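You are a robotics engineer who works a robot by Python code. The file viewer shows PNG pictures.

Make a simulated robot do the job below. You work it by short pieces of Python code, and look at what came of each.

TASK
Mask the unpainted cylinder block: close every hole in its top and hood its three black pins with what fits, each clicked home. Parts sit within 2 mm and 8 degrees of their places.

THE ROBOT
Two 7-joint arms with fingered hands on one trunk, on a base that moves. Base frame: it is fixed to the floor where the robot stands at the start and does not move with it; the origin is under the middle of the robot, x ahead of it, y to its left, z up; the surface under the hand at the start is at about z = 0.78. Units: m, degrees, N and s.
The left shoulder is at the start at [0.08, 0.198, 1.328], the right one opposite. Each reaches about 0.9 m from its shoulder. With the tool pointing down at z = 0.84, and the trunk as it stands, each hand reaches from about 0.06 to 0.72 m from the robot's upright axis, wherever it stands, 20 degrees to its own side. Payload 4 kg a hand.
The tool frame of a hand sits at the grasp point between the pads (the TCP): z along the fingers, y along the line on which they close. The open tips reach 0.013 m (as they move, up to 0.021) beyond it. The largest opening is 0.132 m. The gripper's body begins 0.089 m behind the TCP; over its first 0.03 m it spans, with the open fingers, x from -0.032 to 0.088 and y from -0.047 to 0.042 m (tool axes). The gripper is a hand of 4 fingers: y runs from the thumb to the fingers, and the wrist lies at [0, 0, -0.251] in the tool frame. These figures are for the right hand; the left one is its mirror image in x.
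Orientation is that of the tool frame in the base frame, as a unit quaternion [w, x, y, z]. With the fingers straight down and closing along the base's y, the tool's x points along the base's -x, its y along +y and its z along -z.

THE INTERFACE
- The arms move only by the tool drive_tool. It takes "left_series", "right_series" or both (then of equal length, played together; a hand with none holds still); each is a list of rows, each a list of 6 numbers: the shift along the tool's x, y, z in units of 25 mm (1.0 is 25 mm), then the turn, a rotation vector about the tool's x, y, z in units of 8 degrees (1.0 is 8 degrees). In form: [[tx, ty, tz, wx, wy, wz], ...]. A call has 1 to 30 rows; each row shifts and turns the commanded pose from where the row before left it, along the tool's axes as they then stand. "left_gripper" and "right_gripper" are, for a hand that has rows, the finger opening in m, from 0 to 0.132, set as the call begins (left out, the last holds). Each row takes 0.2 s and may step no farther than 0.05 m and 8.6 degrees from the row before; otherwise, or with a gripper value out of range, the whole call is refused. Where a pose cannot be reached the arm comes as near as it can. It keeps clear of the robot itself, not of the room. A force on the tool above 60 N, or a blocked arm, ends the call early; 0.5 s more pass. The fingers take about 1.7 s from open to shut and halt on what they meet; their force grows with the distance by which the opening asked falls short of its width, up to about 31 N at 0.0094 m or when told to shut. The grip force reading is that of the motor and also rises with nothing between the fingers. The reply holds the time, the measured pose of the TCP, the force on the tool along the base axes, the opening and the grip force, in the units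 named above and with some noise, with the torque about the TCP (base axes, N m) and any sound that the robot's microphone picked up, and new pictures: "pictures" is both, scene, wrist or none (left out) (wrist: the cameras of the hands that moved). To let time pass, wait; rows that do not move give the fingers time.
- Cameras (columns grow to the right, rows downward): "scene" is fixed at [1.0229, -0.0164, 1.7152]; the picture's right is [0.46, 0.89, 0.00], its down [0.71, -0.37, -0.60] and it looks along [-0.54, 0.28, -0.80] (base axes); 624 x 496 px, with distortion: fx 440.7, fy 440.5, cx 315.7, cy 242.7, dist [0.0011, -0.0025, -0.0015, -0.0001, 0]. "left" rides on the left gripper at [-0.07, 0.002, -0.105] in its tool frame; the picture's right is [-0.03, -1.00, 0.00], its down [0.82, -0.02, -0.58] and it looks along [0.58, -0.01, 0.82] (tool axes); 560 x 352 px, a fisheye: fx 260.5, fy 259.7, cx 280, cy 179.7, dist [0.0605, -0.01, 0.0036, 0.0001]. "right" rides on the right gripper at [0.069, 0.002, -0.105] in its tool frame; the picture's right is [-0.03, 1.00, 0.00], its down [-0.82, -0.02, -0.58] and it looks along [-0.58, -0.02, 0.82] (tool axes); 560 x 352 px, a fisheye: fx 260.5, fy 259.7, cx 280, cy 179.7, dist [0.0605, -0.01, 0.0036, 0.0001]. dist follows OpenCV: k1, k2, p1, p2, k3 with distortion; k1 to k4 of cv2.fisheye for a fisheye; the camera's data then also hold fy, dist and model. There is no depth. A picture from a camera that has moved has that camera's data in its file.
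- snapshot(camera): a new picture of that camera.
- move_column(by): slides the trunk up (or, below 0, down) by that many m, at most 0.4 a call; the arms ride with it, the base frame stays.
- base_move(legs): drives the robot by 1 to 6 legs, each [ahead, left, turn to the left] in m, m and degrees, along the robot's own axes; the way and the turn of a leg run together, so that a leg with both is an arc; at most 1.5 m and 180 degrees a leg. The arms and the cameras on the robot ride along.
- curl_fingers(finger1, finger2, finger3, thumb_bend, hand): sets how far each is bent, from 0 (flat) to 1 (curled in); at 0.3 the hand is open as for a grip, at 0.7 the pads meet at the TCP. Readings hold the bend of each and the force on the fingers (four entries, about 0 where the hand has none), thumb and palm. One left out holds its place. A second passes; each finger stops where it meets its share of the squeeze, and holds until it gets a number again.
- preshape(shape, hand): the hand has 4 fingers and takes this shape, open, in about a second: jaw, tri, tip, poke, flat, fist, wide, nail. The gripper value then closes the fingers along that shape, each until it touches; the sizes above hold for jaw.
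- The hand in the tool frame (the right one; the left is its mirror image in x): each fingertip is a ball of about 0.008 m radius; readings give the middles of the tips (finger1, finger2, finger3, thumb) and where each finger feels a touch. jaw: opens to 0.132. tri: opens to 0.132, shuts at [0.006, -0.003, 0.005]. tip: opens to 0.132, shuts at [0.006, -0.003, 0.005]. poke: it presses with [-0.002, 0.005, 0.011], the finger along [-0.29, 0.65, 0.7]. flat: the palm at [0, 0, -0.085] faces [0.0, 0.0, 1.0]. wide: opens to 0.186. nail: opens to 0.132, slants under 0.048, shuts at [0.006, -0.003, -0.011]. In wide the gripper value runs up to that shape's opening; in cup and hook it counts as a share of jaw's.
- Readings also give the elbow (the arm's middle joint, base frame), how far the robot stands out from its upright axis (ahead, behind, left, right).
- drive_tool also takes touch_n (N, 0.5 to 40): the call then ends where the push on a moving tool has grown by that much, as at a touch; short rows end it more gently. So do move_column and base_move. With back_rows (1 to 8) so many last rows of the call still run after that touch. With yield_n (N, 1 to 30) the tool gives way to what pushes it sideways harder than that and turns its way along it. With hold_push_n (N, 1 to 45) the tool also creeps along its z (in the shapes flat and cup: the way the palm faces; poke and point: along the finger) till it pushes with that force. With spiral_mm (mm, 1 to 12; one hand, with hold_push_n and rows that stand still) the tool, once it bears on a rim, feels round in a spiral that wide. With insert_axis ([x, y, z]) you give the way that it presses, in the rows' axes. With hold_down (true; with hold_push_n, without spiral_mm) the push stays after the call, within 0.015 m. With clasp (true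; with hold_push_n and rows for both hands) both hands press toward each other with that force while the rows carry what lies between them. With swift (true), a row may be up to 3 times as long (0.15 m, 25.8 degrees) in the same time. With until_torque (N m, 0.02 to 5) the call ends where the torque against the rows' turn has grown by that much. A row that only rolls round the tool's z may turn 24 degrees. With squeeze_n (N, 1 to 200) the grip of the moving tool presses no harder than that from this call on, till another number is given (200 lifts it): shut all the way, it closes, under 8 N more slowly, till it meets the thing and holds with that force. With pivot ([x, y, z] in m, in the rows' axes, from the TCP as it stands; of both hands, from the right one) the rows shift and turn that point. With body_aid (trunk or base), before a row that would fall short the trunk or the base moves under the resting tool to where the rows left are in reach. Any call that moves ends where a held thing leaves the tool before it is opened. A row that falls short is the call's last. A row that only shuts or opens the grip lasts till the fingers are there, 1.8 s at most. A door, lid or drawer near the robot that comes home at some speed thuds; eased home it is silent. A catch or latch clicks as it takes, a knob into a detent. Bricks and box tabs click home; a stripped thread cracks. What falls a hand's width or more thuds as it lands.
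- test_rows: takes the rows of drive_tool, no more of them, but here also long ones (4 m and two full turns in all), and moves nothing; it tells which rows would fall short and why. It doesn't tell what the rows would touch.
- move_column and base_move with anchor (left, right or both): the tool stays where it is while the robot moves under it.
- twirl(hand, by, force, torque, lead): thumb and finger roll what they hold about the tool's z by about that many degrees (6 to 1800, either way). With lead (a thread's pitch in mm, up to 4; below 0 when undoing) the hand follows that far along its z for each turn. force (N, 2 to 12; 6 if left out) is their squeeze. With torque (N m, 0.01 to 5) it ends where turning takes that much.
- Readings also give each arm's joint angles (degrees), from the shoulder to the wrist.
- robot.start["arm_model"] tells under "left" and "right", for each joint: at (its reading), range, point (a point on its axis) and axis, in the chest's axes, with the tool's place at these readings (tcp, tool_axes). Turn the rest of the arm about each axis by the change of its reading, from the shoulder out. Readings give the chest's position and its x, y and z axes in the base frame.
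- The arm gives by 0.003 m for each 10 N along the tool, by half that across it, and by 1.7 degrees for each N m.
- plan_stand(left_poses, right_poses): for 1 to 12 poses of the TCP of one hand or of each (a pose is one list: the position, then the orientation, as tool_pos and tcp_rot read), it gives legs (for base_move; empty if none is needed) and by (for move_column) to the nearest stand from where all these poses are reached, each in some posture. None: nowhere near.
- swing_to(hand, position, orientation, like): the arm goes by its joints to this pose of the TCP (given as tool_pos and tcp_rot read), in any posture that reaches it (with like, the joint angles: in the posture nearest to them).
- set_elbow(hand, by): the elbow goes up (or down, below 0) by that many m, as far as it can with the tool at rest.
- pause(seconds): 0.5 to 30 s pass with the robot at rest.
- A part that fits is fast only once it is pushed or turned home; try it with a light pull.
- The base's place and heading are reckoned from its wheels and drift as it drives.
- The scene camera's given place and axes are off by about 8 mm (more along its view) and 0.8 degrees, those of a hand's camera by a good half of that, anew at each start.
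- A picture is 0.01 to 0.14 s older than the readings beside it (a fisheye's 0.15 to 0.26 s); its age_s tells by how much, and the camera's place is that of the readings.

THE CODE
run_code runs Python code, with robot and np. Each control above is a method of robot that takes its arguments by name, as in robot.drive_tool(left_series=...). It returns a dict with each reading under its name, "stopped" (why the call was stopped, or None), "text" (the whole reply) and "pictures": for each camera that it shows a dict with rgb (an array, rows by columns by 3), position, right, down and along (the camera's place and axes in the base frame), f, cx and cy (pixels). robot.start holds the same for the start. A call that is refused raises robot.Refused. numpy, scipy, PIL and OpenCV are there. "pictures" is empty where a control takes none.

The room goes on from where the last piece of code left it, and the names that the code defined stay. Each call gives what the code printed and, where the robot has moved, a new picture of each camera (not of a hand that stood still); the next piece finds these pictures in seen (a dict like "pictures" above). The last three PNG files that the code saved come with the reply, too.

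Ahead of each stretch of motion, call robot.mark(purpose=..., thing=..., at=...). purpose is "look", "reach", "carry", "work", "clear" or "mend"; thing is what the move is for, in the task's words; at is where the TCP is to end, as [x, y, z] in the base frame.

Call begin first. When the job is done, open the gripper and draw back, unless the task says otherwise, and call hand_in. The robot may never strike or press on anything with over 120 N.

Request:
begin()

```text
The code runs in /workdir/runs/start0.
time_s: 0.0
left_tool_pos: [0.3335, 0.4114, 0.9854]
left_tcp_rot: [-0.001, 0.0, 1.0, -0.001]
left_ft_force: [0.2, 0.0, 0.6]
left_ft_torque: [-0.02, 0.0, 0.0]
left_gripper_width: 0.1321
left_grip_force: 0.1
left_shape: jaw
left_bend: [0.3, 0.3, 0.3, 0.3]
left_finger forces: [0.0, 0.1, 0.0, 0.1, 0.1, 0.0]
left_fingertips: [[-0.0181, 0.0741, 0.0048], [0.018, 0.0739, 0.0045], [0.0187, -0.0742, 0.0047], [-0.0182, -0.0741, 0.0056]]
left_joint angles: [40.2, -41.4, 93.3, 66.2, 105.9, 163.9, 155.6]
left_elbow: [0.1132, 0.2244, 1.1286]
right_tool_pos: [0.6346, 0.0397, 1.0735]
right_tcp_rot: [0.0, 0.0, 1.0, 0.0]
right_ft_force: [1.5, 0.1, 0.2]
right_ft_torque: [-0.02, 0.01, 0.0]
right_gripper_width: 0.1319
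right_grip_force: 0.1
right_shape: jaw
right_bend: [0.3, 0.3, 0.3, 0.3]
right_finger forces: [0.1, 0.0, 0.0, 0.1, 0.0, 0.0]
right_fingertips: [[0.0187, 0.0744, 0.0051], [-0.0178, 0.0746, 0.0049], [-0.018, -0.0738, 0.0055], [0.0184, -0.0734, 0.0048]]
right_joint angles: [-23.2, 59.1, 9.9, 49.0, 106.5, 163.1, 39.6]
right_elbow: [0.3716, -0.0756, 1.2159]
trunk travel left (down, up): [-0.738, 0.102]
robot x, y, heading: [-0.0004, -0.0014, 0.1]
stands out: [0.696, 0.275, 0.495, 0.285]
chest position: [0.0023, 0.0023, 1.3281]
chest axes: [[1.0, 0.0, -0.0024], [0.0, 1.0, -0.0012], [0.0024, 0.0012, 1.0]]
at 0 s; pictures: scene, right, left
```

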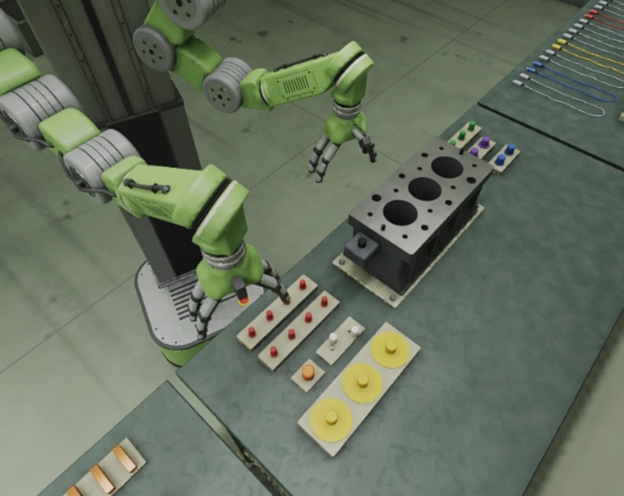

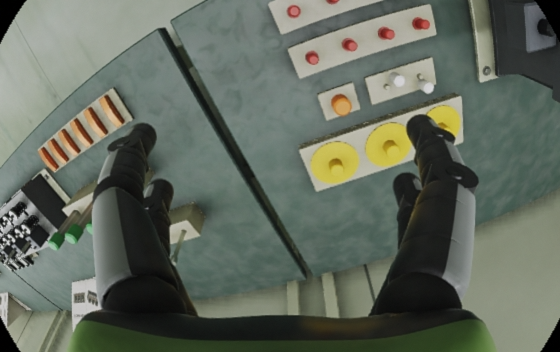

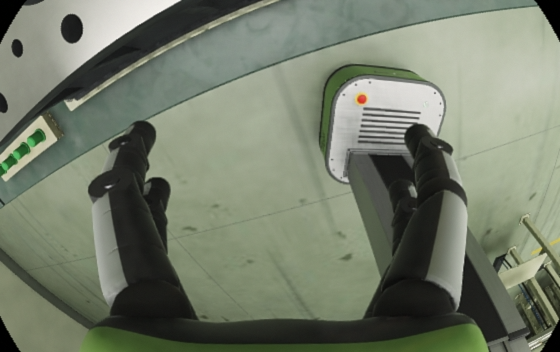

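```python
import numpy as np, cv2, json
from PIL import Image
print(robot.start.keys())
for k,v in robot.start['pictures'].items():
    print(k,{a:(b if a!='rgb' else b.shape) for a,b in v.items()})
print(robot.start['arm_model'])
print(robot.start['text'])
def up(im,box,s,name):
    x0,y0,x1,y1=box
    c=cv2.resize(im[y0:y1,x0:x1],None,fx=s,fy=s,interpolation=cv2.INTER_CUBIC)
    Image.fromarray(c).save(name)
P=robot.start['pictures']
up(P['scene']['rgb'],(320,105,540,320),5,'a.png')
up(P['scene']['rgb'],(225,260,435,465),5,'b.png')
up(P['right']['rgb'],(260,0,560,200),4,'c.png')
```

```text
dict_keys(['stopped', 'text', 'time_s', 'left_tool_pos', 'left_tcp_rot', 'left_ft_force', 'left_ft_torque', 'left_gripper_width', 'left_grip_force', 'left_shape', 'left_bend', 'left_finger forces', 'left_fingertips', 'left_joint angles', 'left_elbow', 'right_tool_pos', 'right_tcp_rot', 'right_ft_force', 'right_ft_torque', 'right_gripper_width', 'right_grip_force', 'right_shape', 'right_bend', 'right_finger forces', 'right_fingertips', 'right_joint angles', 'right_elbow', 'trunk travel left (down, up)', 'robot x, y, heading', 'stands out', 'chest position', 'chest axes', 'pictures', 'arm_model'])
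scene {'position': array([ 1.0229, -0.0164,  1.7152]), 'right': array([0.4615, 0.8871, 0.    ]), 'down': array([ 0.7077, -0.3681, -0.603 ]), 'along': array([-0.535 ,  0.2783, -0.7977]), 'f': 440.7, 'cx': 315.7, 'cy': 242.7, 'fy': 440.5, 'dist': array([ 0.0011, -0.0025, -0.0015, -0.0001,  0.    ]), 'model': 'radial', 'age_s': 0.12, 'rgb': (496, 624, 3)}
right {'position': array([0.5667, 0.0413, 1.179 ]), 'right': array([ 0.0263,  0.9997, -0.0017]), 'down': array([ 0.8166, -0.0205,  0.5768]), 'along': array([ 0.5766, -0.0165, -0.8169]), 'f': 260.5, 'cx': 280.0, 'cy': 179.7, 'fy': 259.7, 'dist': array([ 0.0605, -0.01  ,  0.0036,  0.0001]), 'model': 'fisheye', 'age_s': 0.217, 'rgb': (352, 560, 3)}
left {'position': array([0.4057, 0.4137, 1.0926]), 'right': array([ 0.0253, -0.9997,  0.0013]), 'down': array([-0.8157, -0.0199,  0.5781]), 'along': array([-0.5779, -0.0156, -0.816 ]), 'f': 260.5, 'cx': 280.0, 'cy': 179.7, 'fy': 259.7, 'dist': array([ 0.0605, -0.01  ,  0.0036,  0.0001]), 'model': 'fisheye', 'age_s': 0.197, 'rgb': (352, 560, 3)}
{'left': {'at': [40.23, -41.4, 93.29, 66.24, 105.87, 163.87, 155.61], 'range': [[-107.0, 107.0], [-66.0, 124.0], [-26.0, 95.0], [2.0, 147.0], [-164.0, 164.0], [-164.0, 164.0], [-172.0, 172.0]], 'point': [[0.0766, 0.1959, 0.1006], [0.0768, 0.196, 0.0006], [-0.0077, 0.1244, -0.1257], [0.1104, 0.2242, -0.2006], [0.189, 0.2908, -0.1861], [0.3285, 0.4088, -0.0878], [0.3288, 0.4089, -0.1578]], 'axis': [[-0.0024, -0.0012, 1.0], [0.6459, -0.7634, 0.0007], [0.6459, -0.7634, 0.0007], [0.6459, -0.7634, 0.0007], [-0.6721, -0.5691, -0.4737], [-0.7907, -0.3583, 0.4964], [-0.004, -0.0015, 1.0]], 'slides': [False, False, False, False, False, False, False], 'tcp': [0.3295, 0.4092, -0.3391], 'tool_axes': [[-1.0, -0.0001, -0.004], [-0.0001, 1.0, 0.0015], [0.004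, 0.0015, -1.0]]}, 'right': {'at': [-23.16, 59.11, 9.87, 48.97, 106.47, 163.15, 39.65], 'range': [[-107.0, 107.0], [-66.0, 124.0], [-26.0, 95.0], [2.0, 147.0], [-164.0, 164.0], [-164.0, 164.0], [-172.0, 172.0]], 'point': [[0.0766, -0.1992, 0.1001], [0.0768, -0.1991, 0.0001], [0.2095, -0.1423, -0.0857], [0.3656, -0.0756, -0.1119], [0.4604, -0.035, -0.0976], [0.6287, 0.0369, 0.0002], [0.629, 0.037, -0.0698]], 'axis': [[0.0024, 0.0012, -1.0], [0.3932, -0.9194, -0.0001], [0.3932, -0.9194, -0.0001], [0.3932, -0.9194, -0.0001], [0.811, 0.3468, 0.4713], [0.6688, 0.5532, -0.4967], [0.004, 0.0015, -1.0]], 'slides': [False, False, False, False, False, False, False], 'tcp': [0.6297, 0.0373, -0.2512], 'tool_axes': [[-1.0, 0.0001, -0.004], [0.0001, 1.0, 0.0015], [0.004, 0.0015, -1.0]]}}
time_s: 0.0
left_tool_pos: [0.3335, 0.4114, 0.9854]
left_tcp_rot: [-0.001, 0.0, 1.0, -0.001]
left_ft_force: [0.2, 0.0, 0.6]
left_ft_torque: [-0.02, 0.0, 0.0]
left_gripper_width: 0.1321
left_grip_force: 0.1
left_shape: jaw
left_bend: [0.3, 0.3, 0.3, 0.3]
left_finger forces: [0.0, 0.1, 0.0, 0.1, 0.1, 0.0]
left_fingertips: [[-0.0181, 0.0741, 0.0048], [0.018, 0.0739, 0.0045], [0.0187, -0.0742, 0.0047], [-0.0182, -0.0741, 0.0056]]
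left_joint angles: [40.2, -41.4, 93.3, 66.2, 105.9, 163.9, 155.6]
left_elbow: [0.1132, 0.2244, 1.1286]
right_tool_pos: [0.6346, 0.0397, 1.0735]
right_tcp_rot: [0.0, 0.0, 1.0, 0.0]
right_ft_force: [1.5, 0.1, 0.2]
right_ft_torque: [-0.02, 0.01, 0.0]
right_gripper_width: 0.1319
right_grip_force: 0.1
right_shape: jaw
right_bend: [0.3, 0.3, 0.3, 0.3]
right_finger forces: [0.1, 0.0, 0.0, 0.1, 0.0, 0.0]
right_fingertips: [[0.0187, 0.0744, 0.0051], [-0.0178, 0.0746, 0.0049], [-0.018, -0.0738, 0.0055], [0.0184, -0.0734, 0.0048]]
right_joint angles: [-23.2, 59.1, 9.9, 49.0, 106.5, 163.1, 39.6]
right_elbow: [0.3716, -0.0756, 1.2159]
trunk travel left (down, up): [-0.738, 0.102]
robot x, y, heading: [-0.0004, -0.0014, 0.1]
stands out: [0.696, 0.275, 0.495, 0.285]
chest position: [0.0023, 0.0023, 1.3281]
chest axes: [[1.0, 0.0, -0.0024], [0.0, 1.0, -0.0012], [0.0024, 0.0012, 1.0]]
at 0 s; pictures: a.png, b.png, c.png
```

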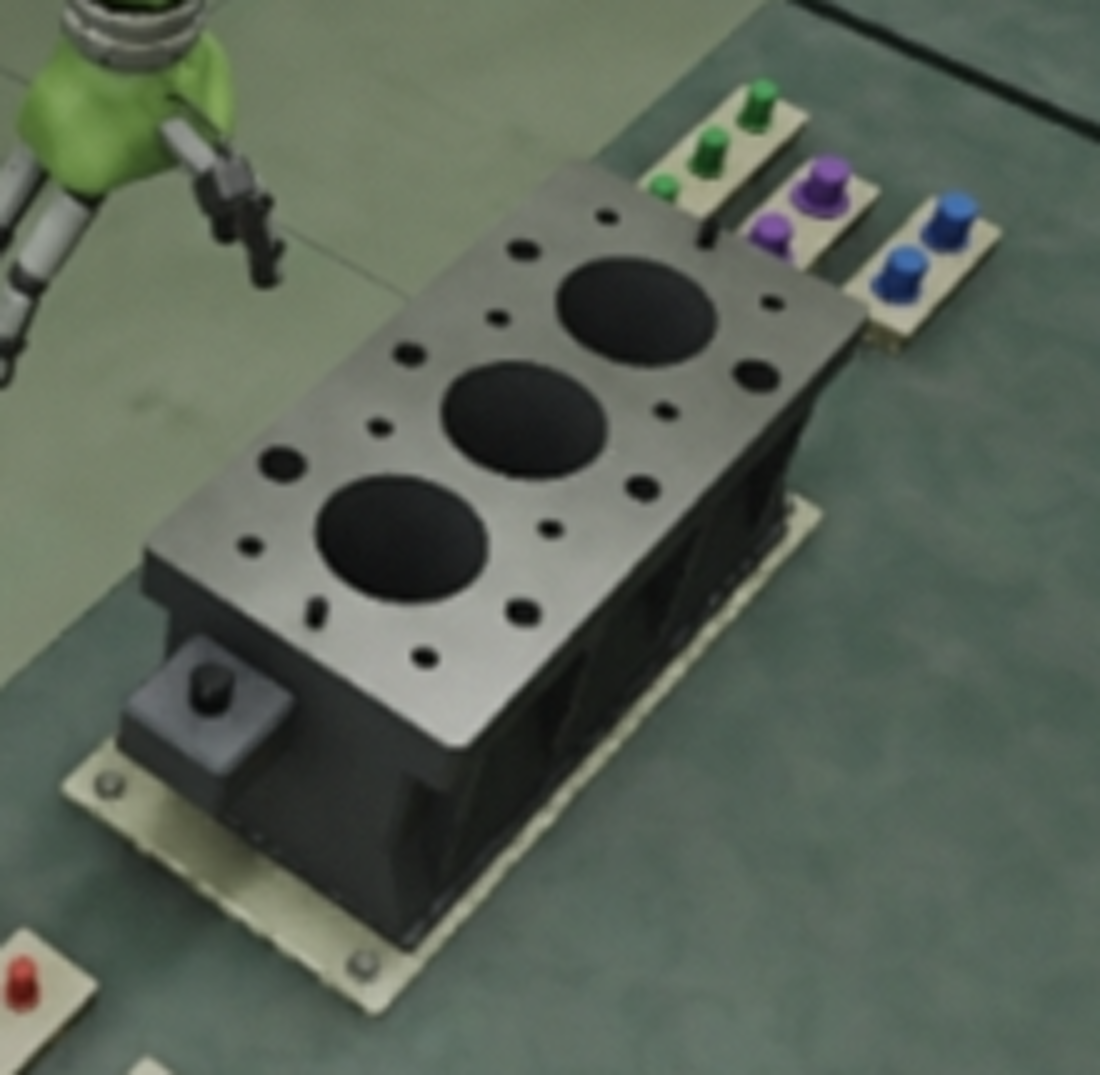

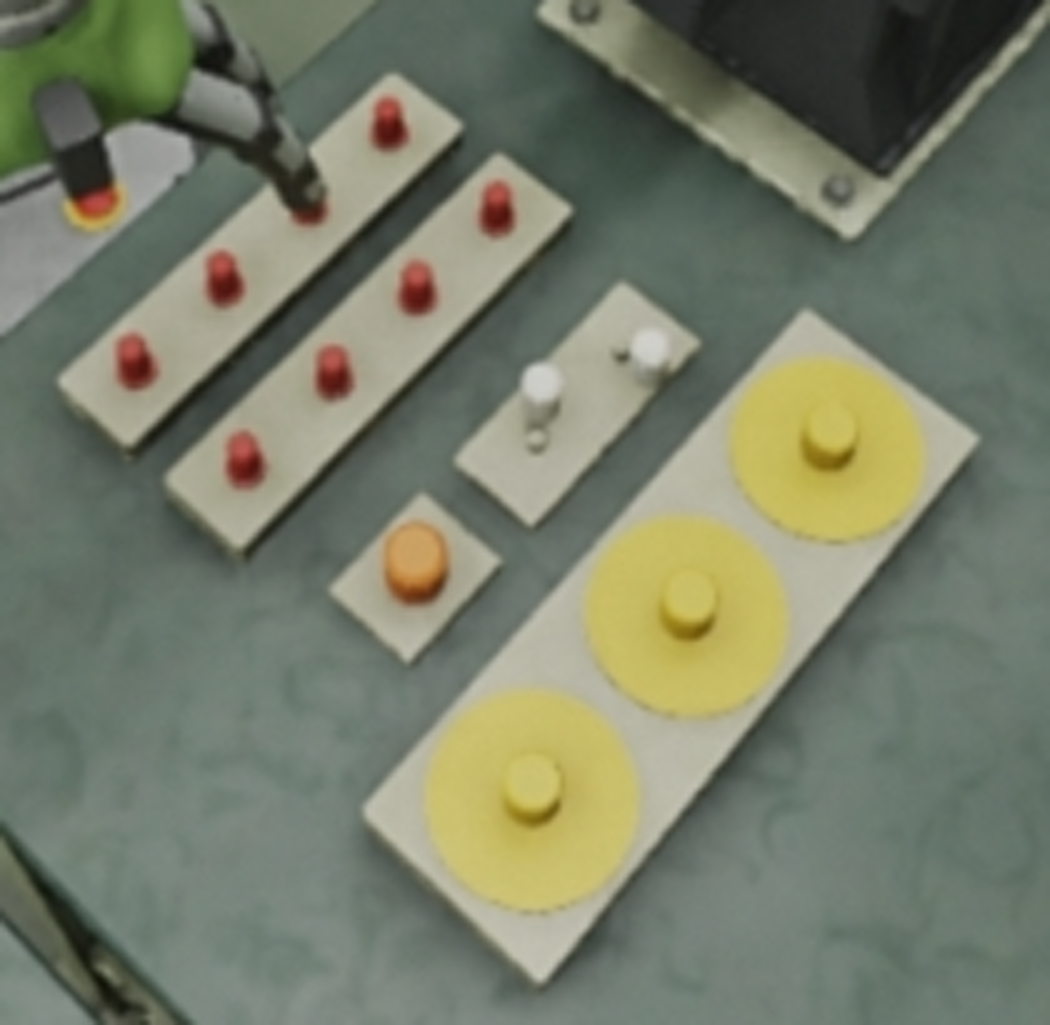

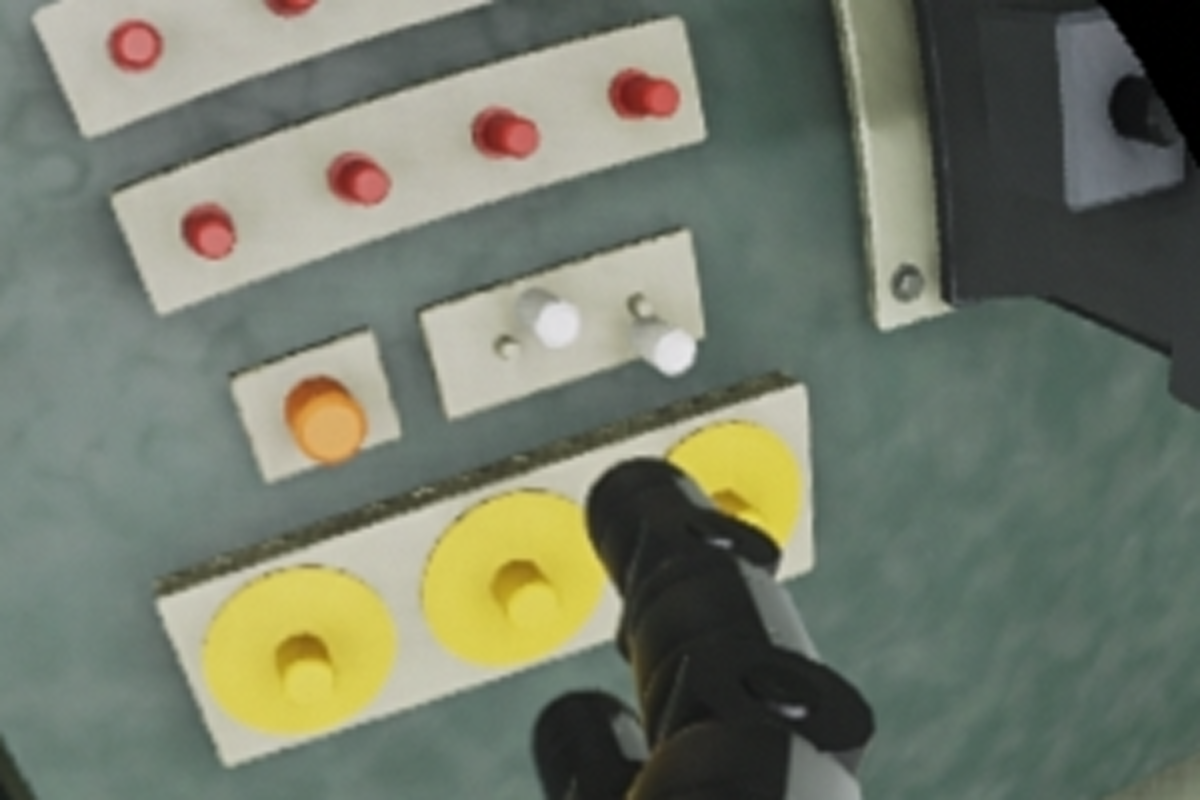

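```python
import time
def snaps(cam,n=8):
    acc=None
    for i in range(n):
        r=robot.snapshot(camera=cam)
        p=r['pictures'][cam]
        acc=p['rgb'].astype(float) if acc is None else acc+p['rgb']
    p=dict(p); p['rgb']=np.clip(acc/n+0.5,0,255).astype(np.uint8); p['f32']=(acc/n).astype(np.float32)
    p['r']=r
    return p
t=time.time()
S0=snaps('scene',10); R0=snaps('right',8); L0=snaps('left',6)
print(time.time()-t, S0['r'].keys())
print(S0['r']['text'])
up(S0['rgb'],(430,105,530,185),10,'a.png')
up(R0['rgb'],(300,40,460,140),7,'b.png')
up(L0['rgb'],(0,0,200,210),5,'c.png')
```

```text
15.75773811340332 dict_keys(['stopped', 'text', 'taken', 'pictures'])
taken
at 0 s; pictures: a.png, b.png, c.png
```

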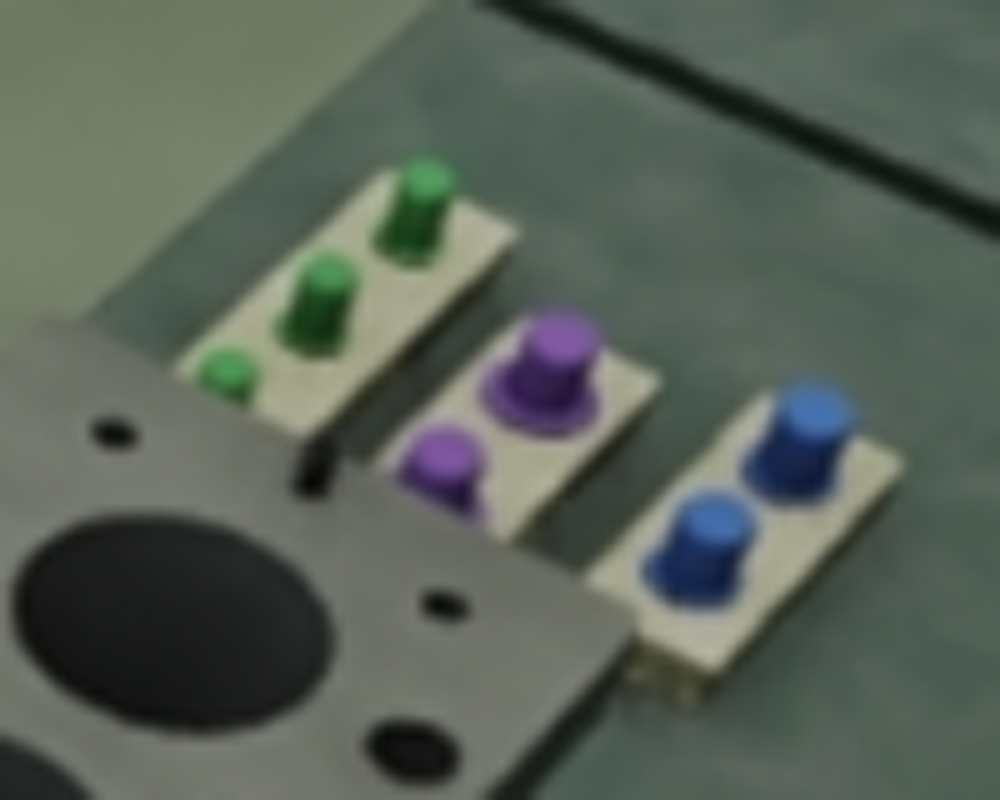

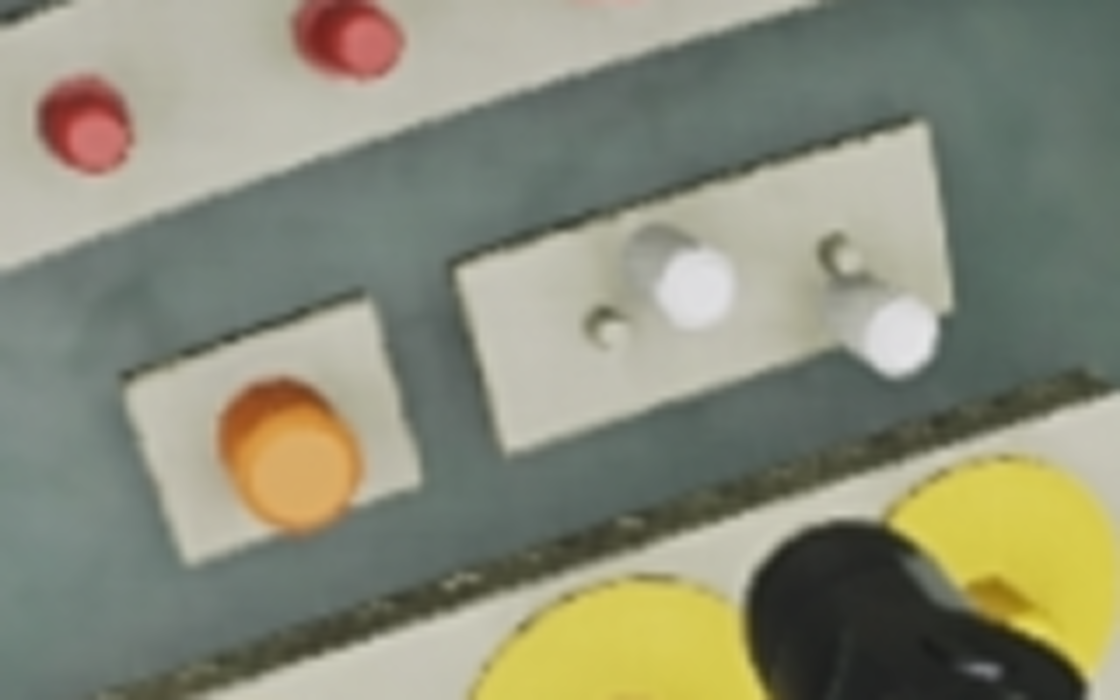

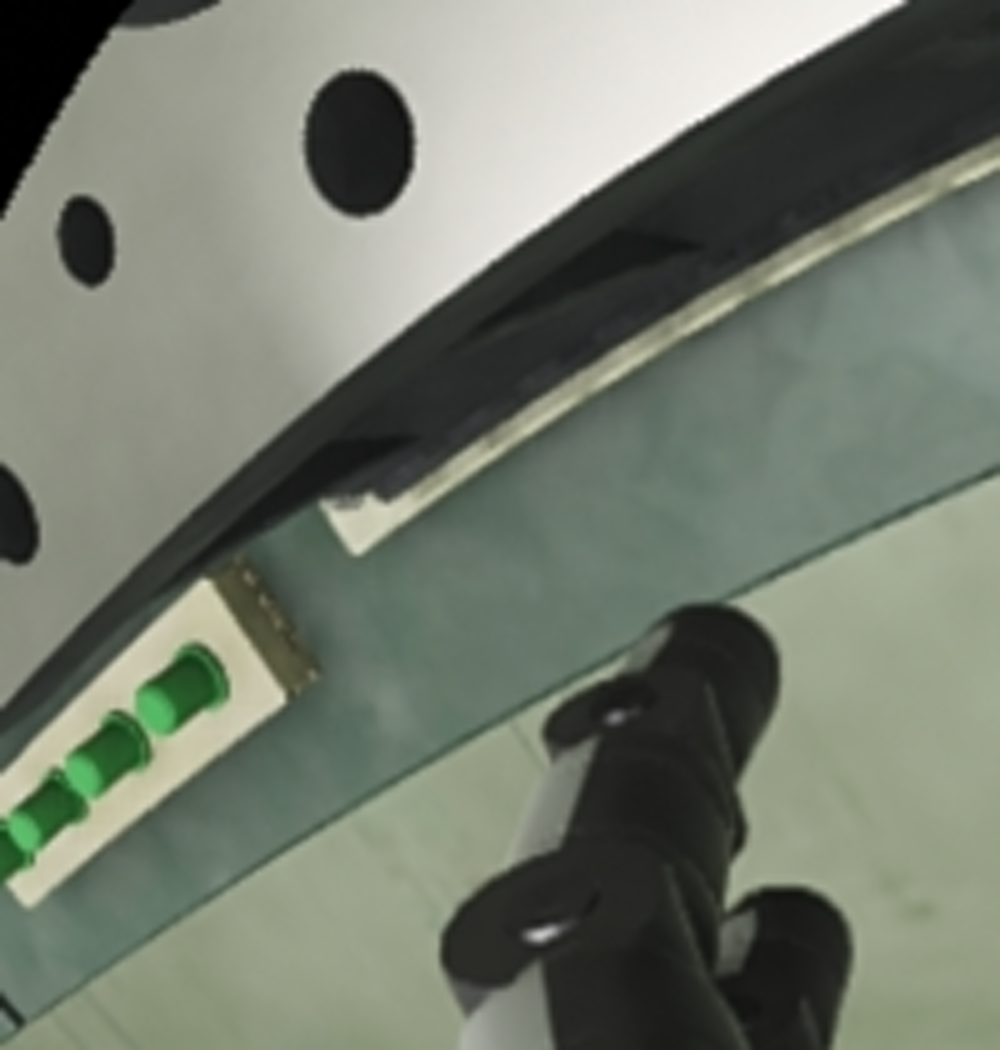

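```python
from scipy.spatial.transform import Rotation as Rot
from scipy.optimize import least_squares
def camR(p): 
    M=np.array([p['right'],p['down'],p['along']],float).T
    u,s,vt=np.linalg.svd(M); return u@vt
def proj(p,X):
    X=np.atleast_2d(np.asarray(X,float))
    c=(X-p['position'])@camR(p)
    d=p['dist']
    if p['model']=='fisheye':
        r=np.hypot(c[:,0],c[:,1]); th=np.arctan2(r,c[:,2])
        td=th*(1+d[0]*th**2+d[1]*th**4+d[2]*th**6+d[3]*th**8)
        s=td/np.maximum(r,1e-12); x=c[:,0]*s; y=c[:,1]*s
    else:
        a=c[:,0]/c[:,2]; b=c[:,1]/c[:,2]; r2=a*a+b*b
        k=1+d[0]*r2+d[1]*r2**2+d[4]*r2**3
        x=a*k+2*d[2]*a*b+d[3]*(r2+2*a*a); y=b*k+d[2]*(r2+2*b*b)+2*d[3]*a*b
    return np.stack([p['f']*x+p['cx'],p['fy']*y+p['cy']],1)
def ray(p,uv):
    uv=np.atleast_2d(np.asarray(uv,float))
    x=(uv[:,0]-p['cx'])/p['f']; y=(uv[:,1]-p['cy'])/p['fy']; d=p['dist']
    if p['model']=='fisheye':
        td=np.hypot(x,y); th=td.copy()
        for i in range(12):
            f=th*(1+d[0]*th**2+d[1]*th**4+d[2]*th**6+d[3]*th**8)-td
            th-=f/(1+3*d[0]*th**2+5*d[1]*th**4+7*d[2]*th**6+9*d[3]*th**8)
        s=np.sin(th)/np.maximum(td,1e-12); c=np.stack([x*s,y*s,np.cos(th)],1)
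    else:
        a=x.copy();b=y.copy()
        for i in range(10):
            r2=a*a+b*b;k=1+d[0]*r2+d[1]*r2**2+d[4]*r2**3
            a,b=(x-2*d[2]*a*b-d[3]*(r2+2*a*a))/k,(y-d[2]*(r2+2*b*b)-2*d[3]*a*b)/k
        c=np.stack([a,b,np.ones_like(a)],1); c/=np.linalg.norm(c,axis=1)[:,None]
    return c@camR(p).T
def onz(p,uv,z):
    r=ray(p,uv); t=(z-p['position'][2])/r[:,2]
    return p['position']+r*t[:,None]
def tri(obs):
    A=np.zeros((3,3));b=np.zeros(3)
    for p,uv in obs:
        r=ray(p,uv)[0]; M=np.eye(3)-np.outer(r,r); A+=M;b+=M@p['position']
    X=np.linalg.solve(A,b)
    return X,[np.round(proj(p,X)[0]-uv,1) for p,uv in obs]
def rect(p,z,x0,x1,y0,y1,res=0.0005):
    # image: rows = x descending?, columns = y descending (view from the robot)
    xs=np.arange(x1,x0,-res); ys=np.arange(y1,y0,-res)
    Y,X=np.meshgrid(ys,xs)
    uv=proj(p,np.stack([X.ravel(),Y.ravel(),np.full(X.size,z)],1)).astype(np.float32)
    return cv2.remap(p['rgb'],uv[:,0].reshape(X.shape),uv[:,1].reshape(X.shape),cv2.INTER_CUBIC)
np.set_printoptions(precision=4,suppress=True,linewidth=160)
# scene crops: a (320,105,x5), b (225,260,x5); right c (260,0,x4)
A=lambda x,y:np.array([320+(x+.5)/5-.5,105+(y+.5)/5-.5])
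B=lambda x,y:np.array([225+(x+.5)/5-.5,260+(y+.5)/5-.5])
C=lambda x,y:np.array([260+(x+.5)/4-.5,0+(y+.5)/4-.5])
Lc=lambda x,y:np.array([(x+.5)/5-.5,(y+.5)/5-.5])
for n,a,b in [('red1top',B(243,445),C(212,237)),('red2top',B(333,358),C(369,186)),('red3',B(417,273),C(519,139)),('red4',B(497,193),C(660,98)),
 ('orange',B(415,553),C(331,428)),('w1',B(541,383),C(555,324)),('w2',B(649,348),C(672,352)),('y1',B(532,779),C(310,681)),('y2',B(689,594),C(532,604)),
 ('yrack',B(364,815),C(157,598)),('yrack2',B(541,985),C(228,768)),('yrack3',B(807,310),C(806,385)),('orack',B(329,592),C(231,378)),('orack2',B(409,661),C(268,483)),('wrack',B(455,461),C(420,313)),('wrack2',B(623,281),C(690,232)),('rrack',B(165,484),C(112,198)),('rrack',B(572,208),C(706,138)),('plate',B(851,238),C(880,329)),('bolt',B(838,188),C(907,283))]:
    print(n,*tri([(S0,a),(R0,b)]))
for n,a,b in [('h',A(409,354),Lc(359,143)),('h2',A(498,318),Lc(87,241)),('g',A(663,187),Lc(84,777)),('g',A(712,140),Lc(27,830))]:
    print(n,*tri([(S0,a),(L0,b)]))
```

```text
red1top [0.6262 0.0847 0.8013] [array([ 0.1, -0. ]), array([-0.1, -0. ])]
red2top [0.6066 0.1389 0.8014] [array([ 0.4, -0.4]), array([-0.9,  0.1])]
red3 [0.5859 0.1921 0.8027] [array([ 0.5, -0.6]), array([-1.2,  0.2])]
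red4 [0.565  0.2454 0.8029] [array([ 0.5, -0.9]), array([-1.6,  0.5])]
orange [0.7016 0.1327 0.7929] [array([ 0.7, -0.5]), array([-1.2,  0. ])]
w1 [0.6563 0.2197 0.792 ] [array([ 0.6, -0.8]), array([-1.4,  0.2])]
w2 [0.6638 0.2722 0.7937] [array([ 0.8, -1.2]), array([-1.9,  0.4])]
y1 [0.811  0.1305 0.8069] [array([ 1. , -0.7]), array([-1.4, -0. ])]
y2 [0.7744 0.2256 0.8053] [array([ 0.8, -0.9]), array([-1.5,  0.1])]
yrack [0.7853 0.0666 0.7773] [array([ 0.6, -0.3]), array([-0.8, -0. ])]
yrack2 [0.8754 0.1004 0.784 ] [array([ 1.2, -0.8]), array([-1.4, -0. ])]
yrack3 [0.6757 0.3519 0.7815] [array([ 0.7, -1.5]), array([-2. ,  0.5])]
orack [0.6901 0.0961 0.7639] [array([ 0.8, -0.5]), array([-1.3, -0. ])]
orack2 [0.7348 0.113  0.769 ] [array([ 0.8, -0.6]), array([-1.2,  0. ])]
wrack [0.6612 0.1732 0.7638] [array([ 0.6, -0.6]), array([-1.2,  0.1])]
wrack2 [0.6177 0.2867 0.7678] [array([ 0.6, -1. ]), array([-1.7,  0.4])]
rrack [0.6153 0.0498 0.774 ] [array([ 0.4, -0.1]), array([-0.6, -0. ])]
rrack [0.5776 0.2802 0.7805] [array([ 0.5, -1. ]), array([-1.6,  0.5])]
plate [0.6484 0.3965 0.7698] [array([ 0.6, -1.5]), array([-2. ,  0.6])]
bolt [0.6242 0.4038 0.7736] [array([ 0.4, -1.2]), array([-1.6,  0.5])]
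h [0.4129 0.544  0.939 ] [array([ 0.6, -0.7]), array([ 3.3, -1.3])]
h2 [0.4119 0.5983 0.9409] [array([ 0.6, -1.3]), array([ 3.9, -3. ])]
g [0.2467 0.8739 0.7987] [array([ 0., -2.]), array([ 1.4, -3.1])]
g [0.2258 0.9286 0.8002] [array([-0.1, -1.9]), array([ 1., -3.])]
at 0 s; pictures: none, as the robot has not moved
```

```python
def grid(im,x1,y1,res,step=0.1):
    im=im.copy();H,W=im.shape[:2]
    for x in np.arange(np.floor(x1/step)*step,x1-H*res,-step):
        r=int(round((x1-x)/res)); cv2.line(im,(0,r),(W,r),(255,255,0),1); cv2.putText(im,'%.2f'%x,(2,r-2),0,0.45,(255,255,255),1)
    for y in np.arange(np.floor(y1/step)*step,y1-W*res,-step):
        c=int(round((y1-y)/res)); cv2.line(im,(c,0),(c,H),(255,255,0),1); cv2.putText(im,'%.2f'%y,(c+2,12),0,0.45,(255,255,255),1)
    return im
Image.fromarray(grid(rect(S0,0.77,-0.4,1.2,-0.6,1.5,0.0016),1.2,1.5,0.0016)).save('a.png')
Image.fromarray(grid(rect(S0,0.943,0.3,0.7,0.3,0.85,0.0005),0.7,0.85,0.0005)).save('b.png')
up(S0['rgb'],(0,0,624,496),2,'c.png')
```

```text
at 0 s; pictures: a.png, b.png, c.png
```

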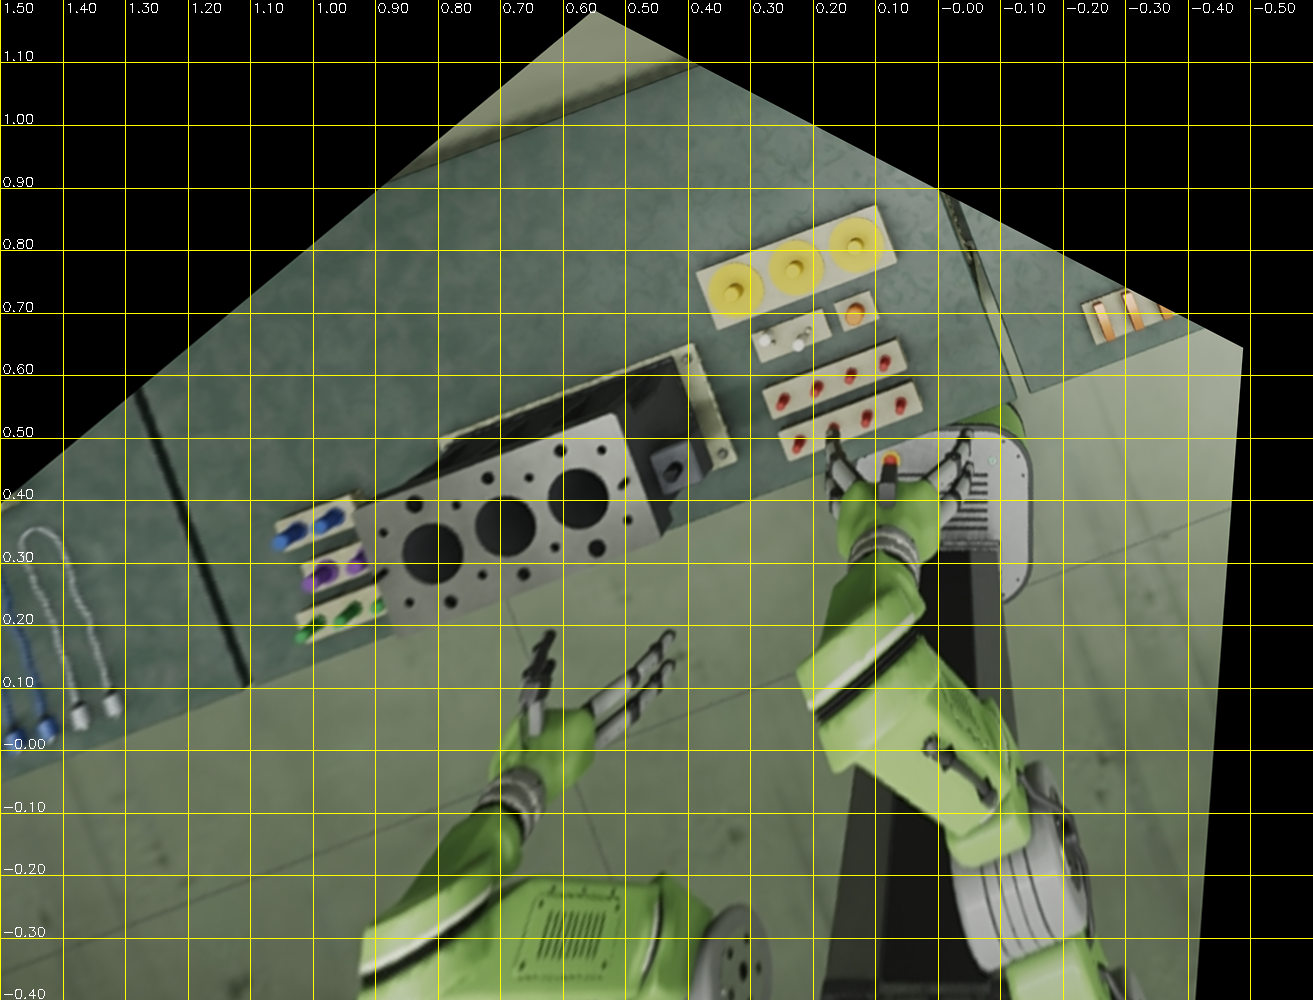

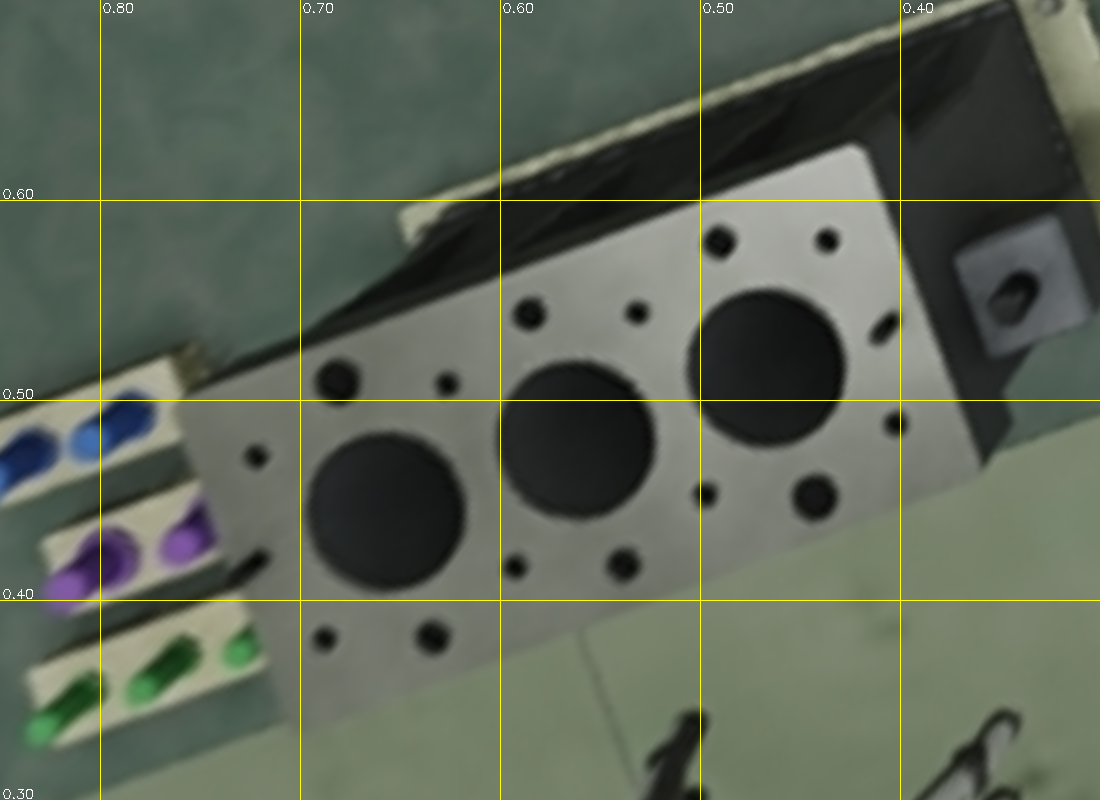

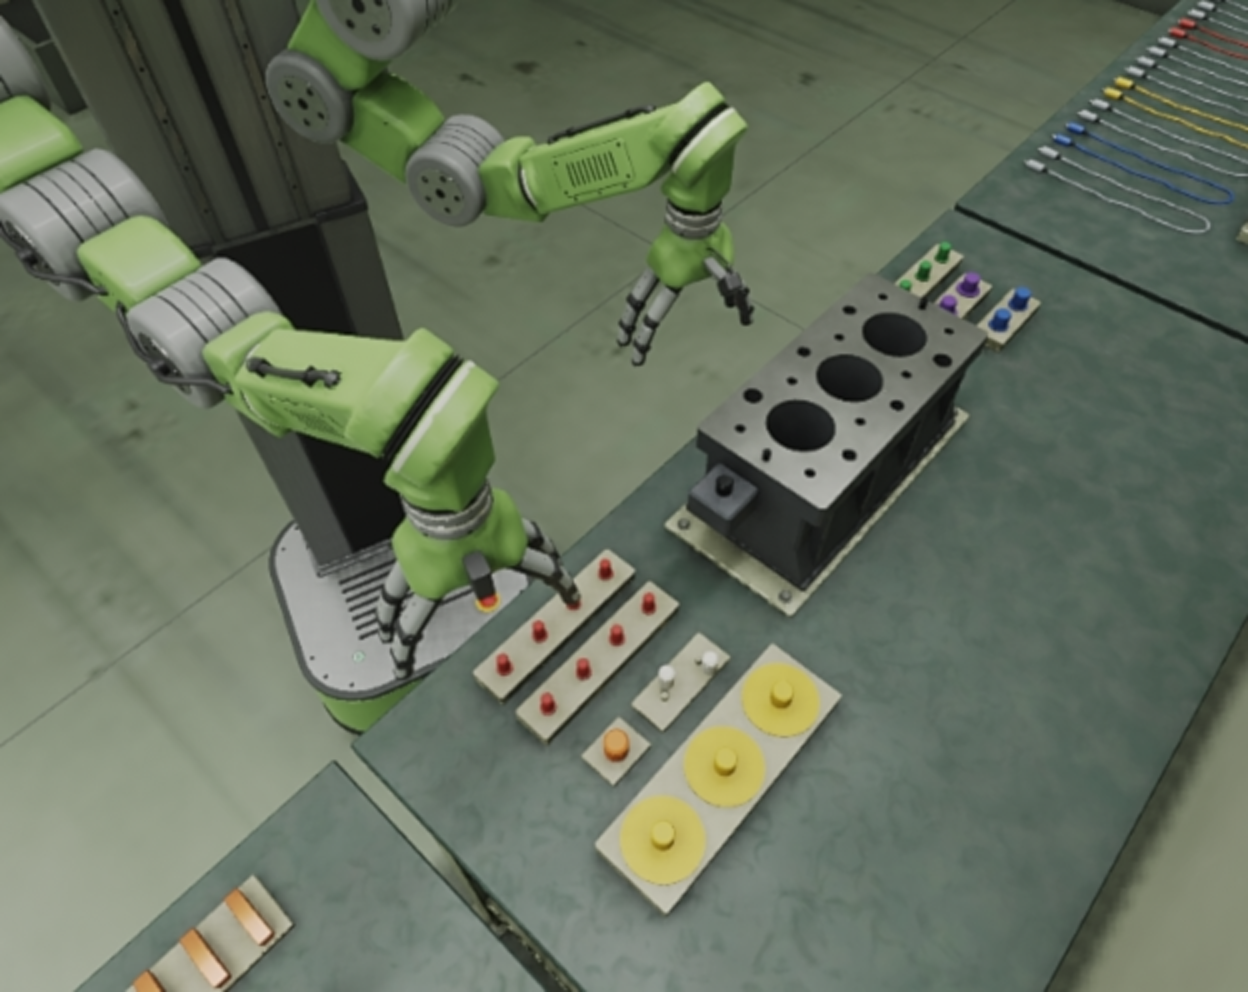

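```python
TH=np.radians(20.75)
U=np.array([np.cos(TH),np.sin(TH),0]);V=np.array([-np.sin(TH),np.cos(TH),0]);Z=np.array([0,0,1.])
def uv2w(u,v,z): return u*U+v*V+z*Z
def w2uv(X): X=np.asarray(X); return np.stack([X@U,X@V,X@Z],-1)
def Rdown(yaw): # yaw deg about base z; 0 = tool x along -x, y along +y
    return Rot.from_euler('z',yaw,degrees=True)*Rot.from_quat([0,1,0,0])
def q_of(R): q=R.as_quat(); return [float(q[3]),float(q[0]),float(q[1]),float(q[2])]
def R_of(q): return Rot.from_quat([q[1],q[2],q[3],q[0]])
# bench edge from scene and left camera
for z in (0.755,0.765,0.78):
    print(z,w2uv(onz(S0,[[356/2,745/2],[540/2,578/2],[955/2,210/2]],z)), w2uv(onz(L0,[Lc(999,466),Lc(720,600),Lc(25,1025)],z)))
up(L0['rgb'],(300,40,480,220),5,'a.png'); up(S0['rgb'],(120,240,290,380),6,'b.png')
def pose(u,v,z,yaw=20.75): return [float(a) for a in uv2w(u,v,z)]+q_of(Rdown(yaw))
rp=[pose(0.805,-0.16,0.80),pose(0.54,-0.15,0.8),pose(0.70,0.515,0.96),pose(0.70,0.515,1.03),pose(0.59,0.515,1.03),pose(0.6475,0.53,1.03)]
lp=[pose(0.535,0.85,0.80),pose(0.69,0.79,0.8),pose(0.715,0.26,1.03),pose(0.58,0.26,0.96)]
print(robot.plan_stand(left_poses=lp,right_poses=rp))
```

```text
0.755 [[ 0.4803 -0.3129  0.755 ]
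 [ 0.4789 -0.023   0.755 ]
 [ 0.4879  1.0079  0.755 ]] [[0.4717 0.3766 0.755 ]
 [0.4701 0.4761 0.755 ]
 [0.4636 1.0295 0.755 ]]
0.765 [[ 0.4852 -0.3135  0.765 ]
 [ 0.4838 -0.0267  0.765 ]
 [ 0.4927  0.9935  0.765 ]] [[0.4733 0.3727 0.765 ]
 [0.4718 0.4692 0.765 ]
 [0.4654 1.0062 0.765 ]]
0.78 [[ 0.4925 -0.3146  0.78  ]
 [ 0.4912 -0.0323  0.78  ]
 [ 0.4999  0.9719  0.78  ]] [[0.4757 0.3667 0.78  ]
 [0.4743 0.4588 0.78  ]
 [0.4682 0.9713 0.78  ]]
{'stopped': None, 'text': 'legs: None\nby: None', 'legs': None, 'by': None, 'pictures': {}}
at 0 s; pictures: scene, a.png, b.png
```

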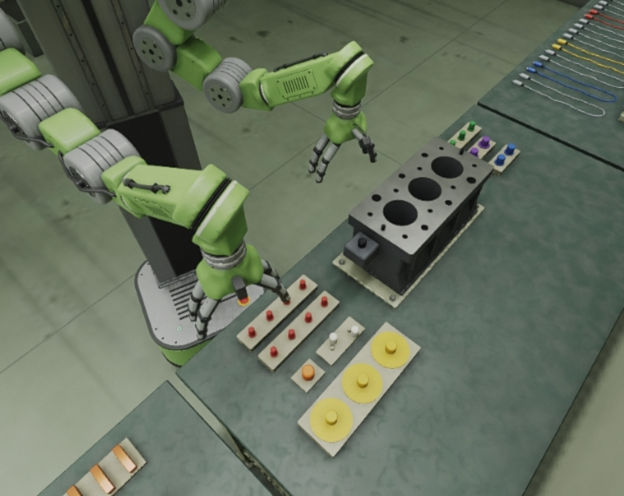

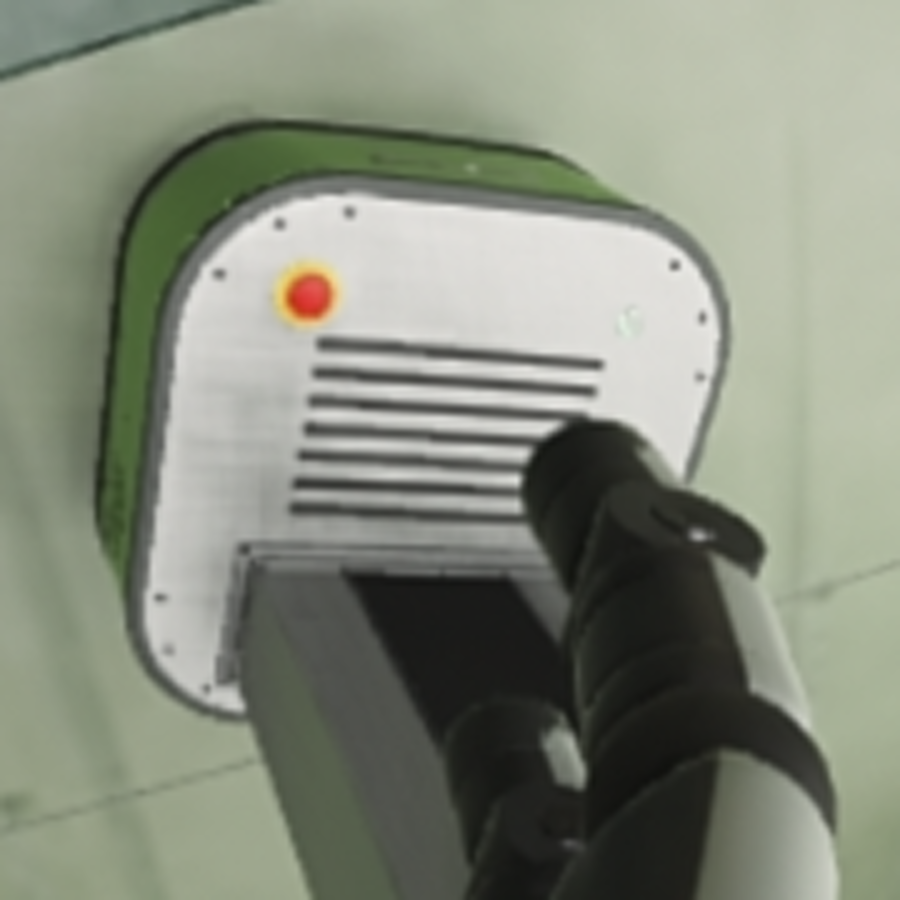

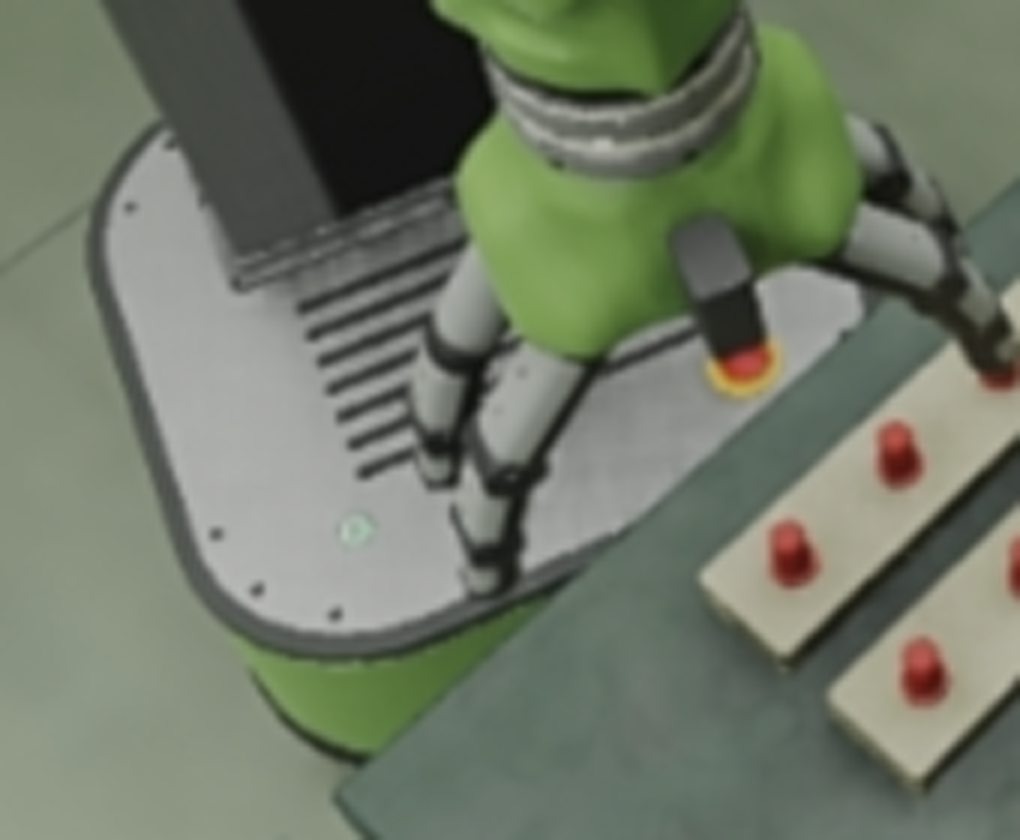

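```python
AM=robot.start['arm_model']
def fk(hand,q):
    m=AM[hand]; R=np.eye(3); t=np.zeros(3); pts=[]
    for i in range(7):
        a=np.array(m['axis'][i]); p=np.array(m['point'][i])
        pts.append(R@p+t)
        Ri=Rot.from_rotvec(a/np.linalg.norm(a)*np.radians(q[i]-m['at'][i])).as_matrix()
        t=R@(p-Ri@p)+t; R=R@Ri
    return R@np.array(m['tcp'])+t, R@np.array(m['tool_axes']).T, np.array(pts)
def ik(hand,p,R,q0):
    m=AM[hand]; lo,hi=np.array(m['range']).T
    def f(q):
        pp,RR,_=fk(hand,q)
        return np.r_[(pp-p)*1000,Rot.from_matrix(RR@R.T).as_rotvec()*300,(q-q0)*0.002]
    s=least_squares(f,np.clip(q0,lo+.01,hi-.01),bounds=(lo,hi))
    return s.x,np.linalg.norm(s.fun[:3]),np.degrees(np.linalg.norm(s.fun[3:6])/300)
def check(bu,bv,hd,cz,yawR=0,yawL=0):
    Rb=Rot.from_euler('z',hd,degrees=True).as_matrix()
    for hand,pts,yaw in (('right',[(0.805,-0.16,0.80),(0.805,-0.16,0.9),(0.54,-0.15,0.8),(0.54,0.03,0.8),(0.54,0.03,1.0),(0.70,0.515,0.96),(0.70,0.515,1.02),(0.59,0.515,1.02),(0.6475,0.53,1.02),(0.59,0.2,0.96)],yawR),('left',[(0.535,0.85,0.8),(0.535,0.67,0.8),(0.535,0.67,1.0),(0.69,0.79,0.8),(0.715,0.26,1.02),(0.58,0.26,0.96),(0.58,0.46,1.02)],yawL)):
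        for P_ in pts:
            p=Rb.T@(np.array(P_)-[bu,bv,cz]); R=Rb.T@Rdown(yaw).as_matrix()
            q,e,a=ik(hand,p,R,np.array(AM[hand]['at']))
            print(hand,P_,np.round(q),'%.1f mm %.1f deg'%(e,a))
check(0.19,0.29,0,1.25)
print(w2uv(onz(L0,[[300+420/5,40+130/5],[300+270/5,40+122/5],[300+100/5,40+450/5]],0.03)),onz(L0,[[300+420/5,40+130/5],[300+270/5,40+122/5],[300+100/5,40+450/5]],0.03))
print(tri([(L0,[300+308/5,40+296/5]),(S0,[120+743/6,240+364/6])]),tri([(L0,[300+628/5,40+320/5]),(S0,[120+354/6,240+530/6])]))
print(onz(L0,[[300+420/5,40+180/5],[300+600/5,40+200/5],[300+150/5,40+400/5]],0.3))
```

```text
right (0.805, -0.16, 0.8) [ 25.  54.  -4.  43. 142. 114.  27.] 0.0 mm 0.0 deg
right (0.805, -0.16, 0.9) [ 25.  52.   5.  52. 126. 140.  11.] 0.0 mm 0.0 deg
right (0.54, -0.15, 0.8) [ 41. -10.  35.  91. 111. 158. -20.] 0.0 mm 0.0 deg
right (0.54, 0.03, 0.8) [ 13. -25.  36. 108. 106. 164.   3.] 0.0 mm 0.0 deg
right (0.54, 0.03, 1.0) [ 13. -63.  95.  95. 106. 164.   3.] 43.9 mm 8.8 deg
right (0.7, 0.515, 0.96) [-44.  61.   1.  52. 118. 150.  72.] 0.0 mm 0.0 deg
right (0.7, 0.515, 1.02) [-44.  62.  11.  44. 106. 164.  60.] 0.0 mm 0.0 deg
right (0.59, 0.515, 1.02) [-53.  30.  66.  22. 106. 164.  68.] 0.0 mm 0.0 deg
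right (0.6475, 0.53, 1.02) [-49.  48.  37.  33. 106. 164.  65.] 0.0 mm 0.0 deg
right (0.59, 0.2, 0.96) [-19. -40.  95.  67. 106. 164.  34.] 24.8 mm 4.0 deg
left (0.535, 0.85, 0.8) [ 54.  -3.  57.  51. 132. 131. 169.] 0.0 mm 0.0 deg
left (0.535, 0.67, 0.8) [ 34. -24.  48.  90. 116. 152. 172.] 0.0 mm 0.0 deg
left (0.535, 0.67, 1.0) [ 34. -47.  95.  78. 106. 164. 161.] 46.0 mm 8.4 deg
left (0.69, 0.79, 0.8) [ 36.  40. -12.  84. 120. 148. 172.] 19.9 mm 2.3 deg
left (0.715, 0.26, 1.02) [-13.  15.  86.  16. 105. 164. 172.] 118.5 mm 36.8 deg
left (0.58, 0.26, 0.96) [ -7. -38.  95.  64. 113. 164. 172.] 158.7 mm 35.3 deg
left (0.58, 0.46, 1.02) [ 12. -57.  95.  90. 110. 164. 172.] 92.4 mm 18.0 deg
[[ 0.2171 -0.1048  0.03  ]
 [ 0.2565  0.0192  0.03  ]
 [ 0.0134  0.2319  0.03  ]] [[ 0.2402 -0.0211  0.03  ]
 [ 0.2331  0.1088  0.03  ]
 [-0.0696  0.2216  0.03  ]]
(array([0.1505, 0.126 , 0.2385]), [array([-0.3, -0.5]), array([-0.4, -0.3])]) (array([ 0.1556, -0.1261,  0.2439]), [array([0.2, 0.4]), array([0.3, 0.3])])
[[ 0.2505  0.0837  0.3   ]
 [ 0.2532 -0.0458  0.3   ]
 [ 0.0888  0.2408  0.3   ]]
at 0 s; pictures: none, as the robot has not moved
```

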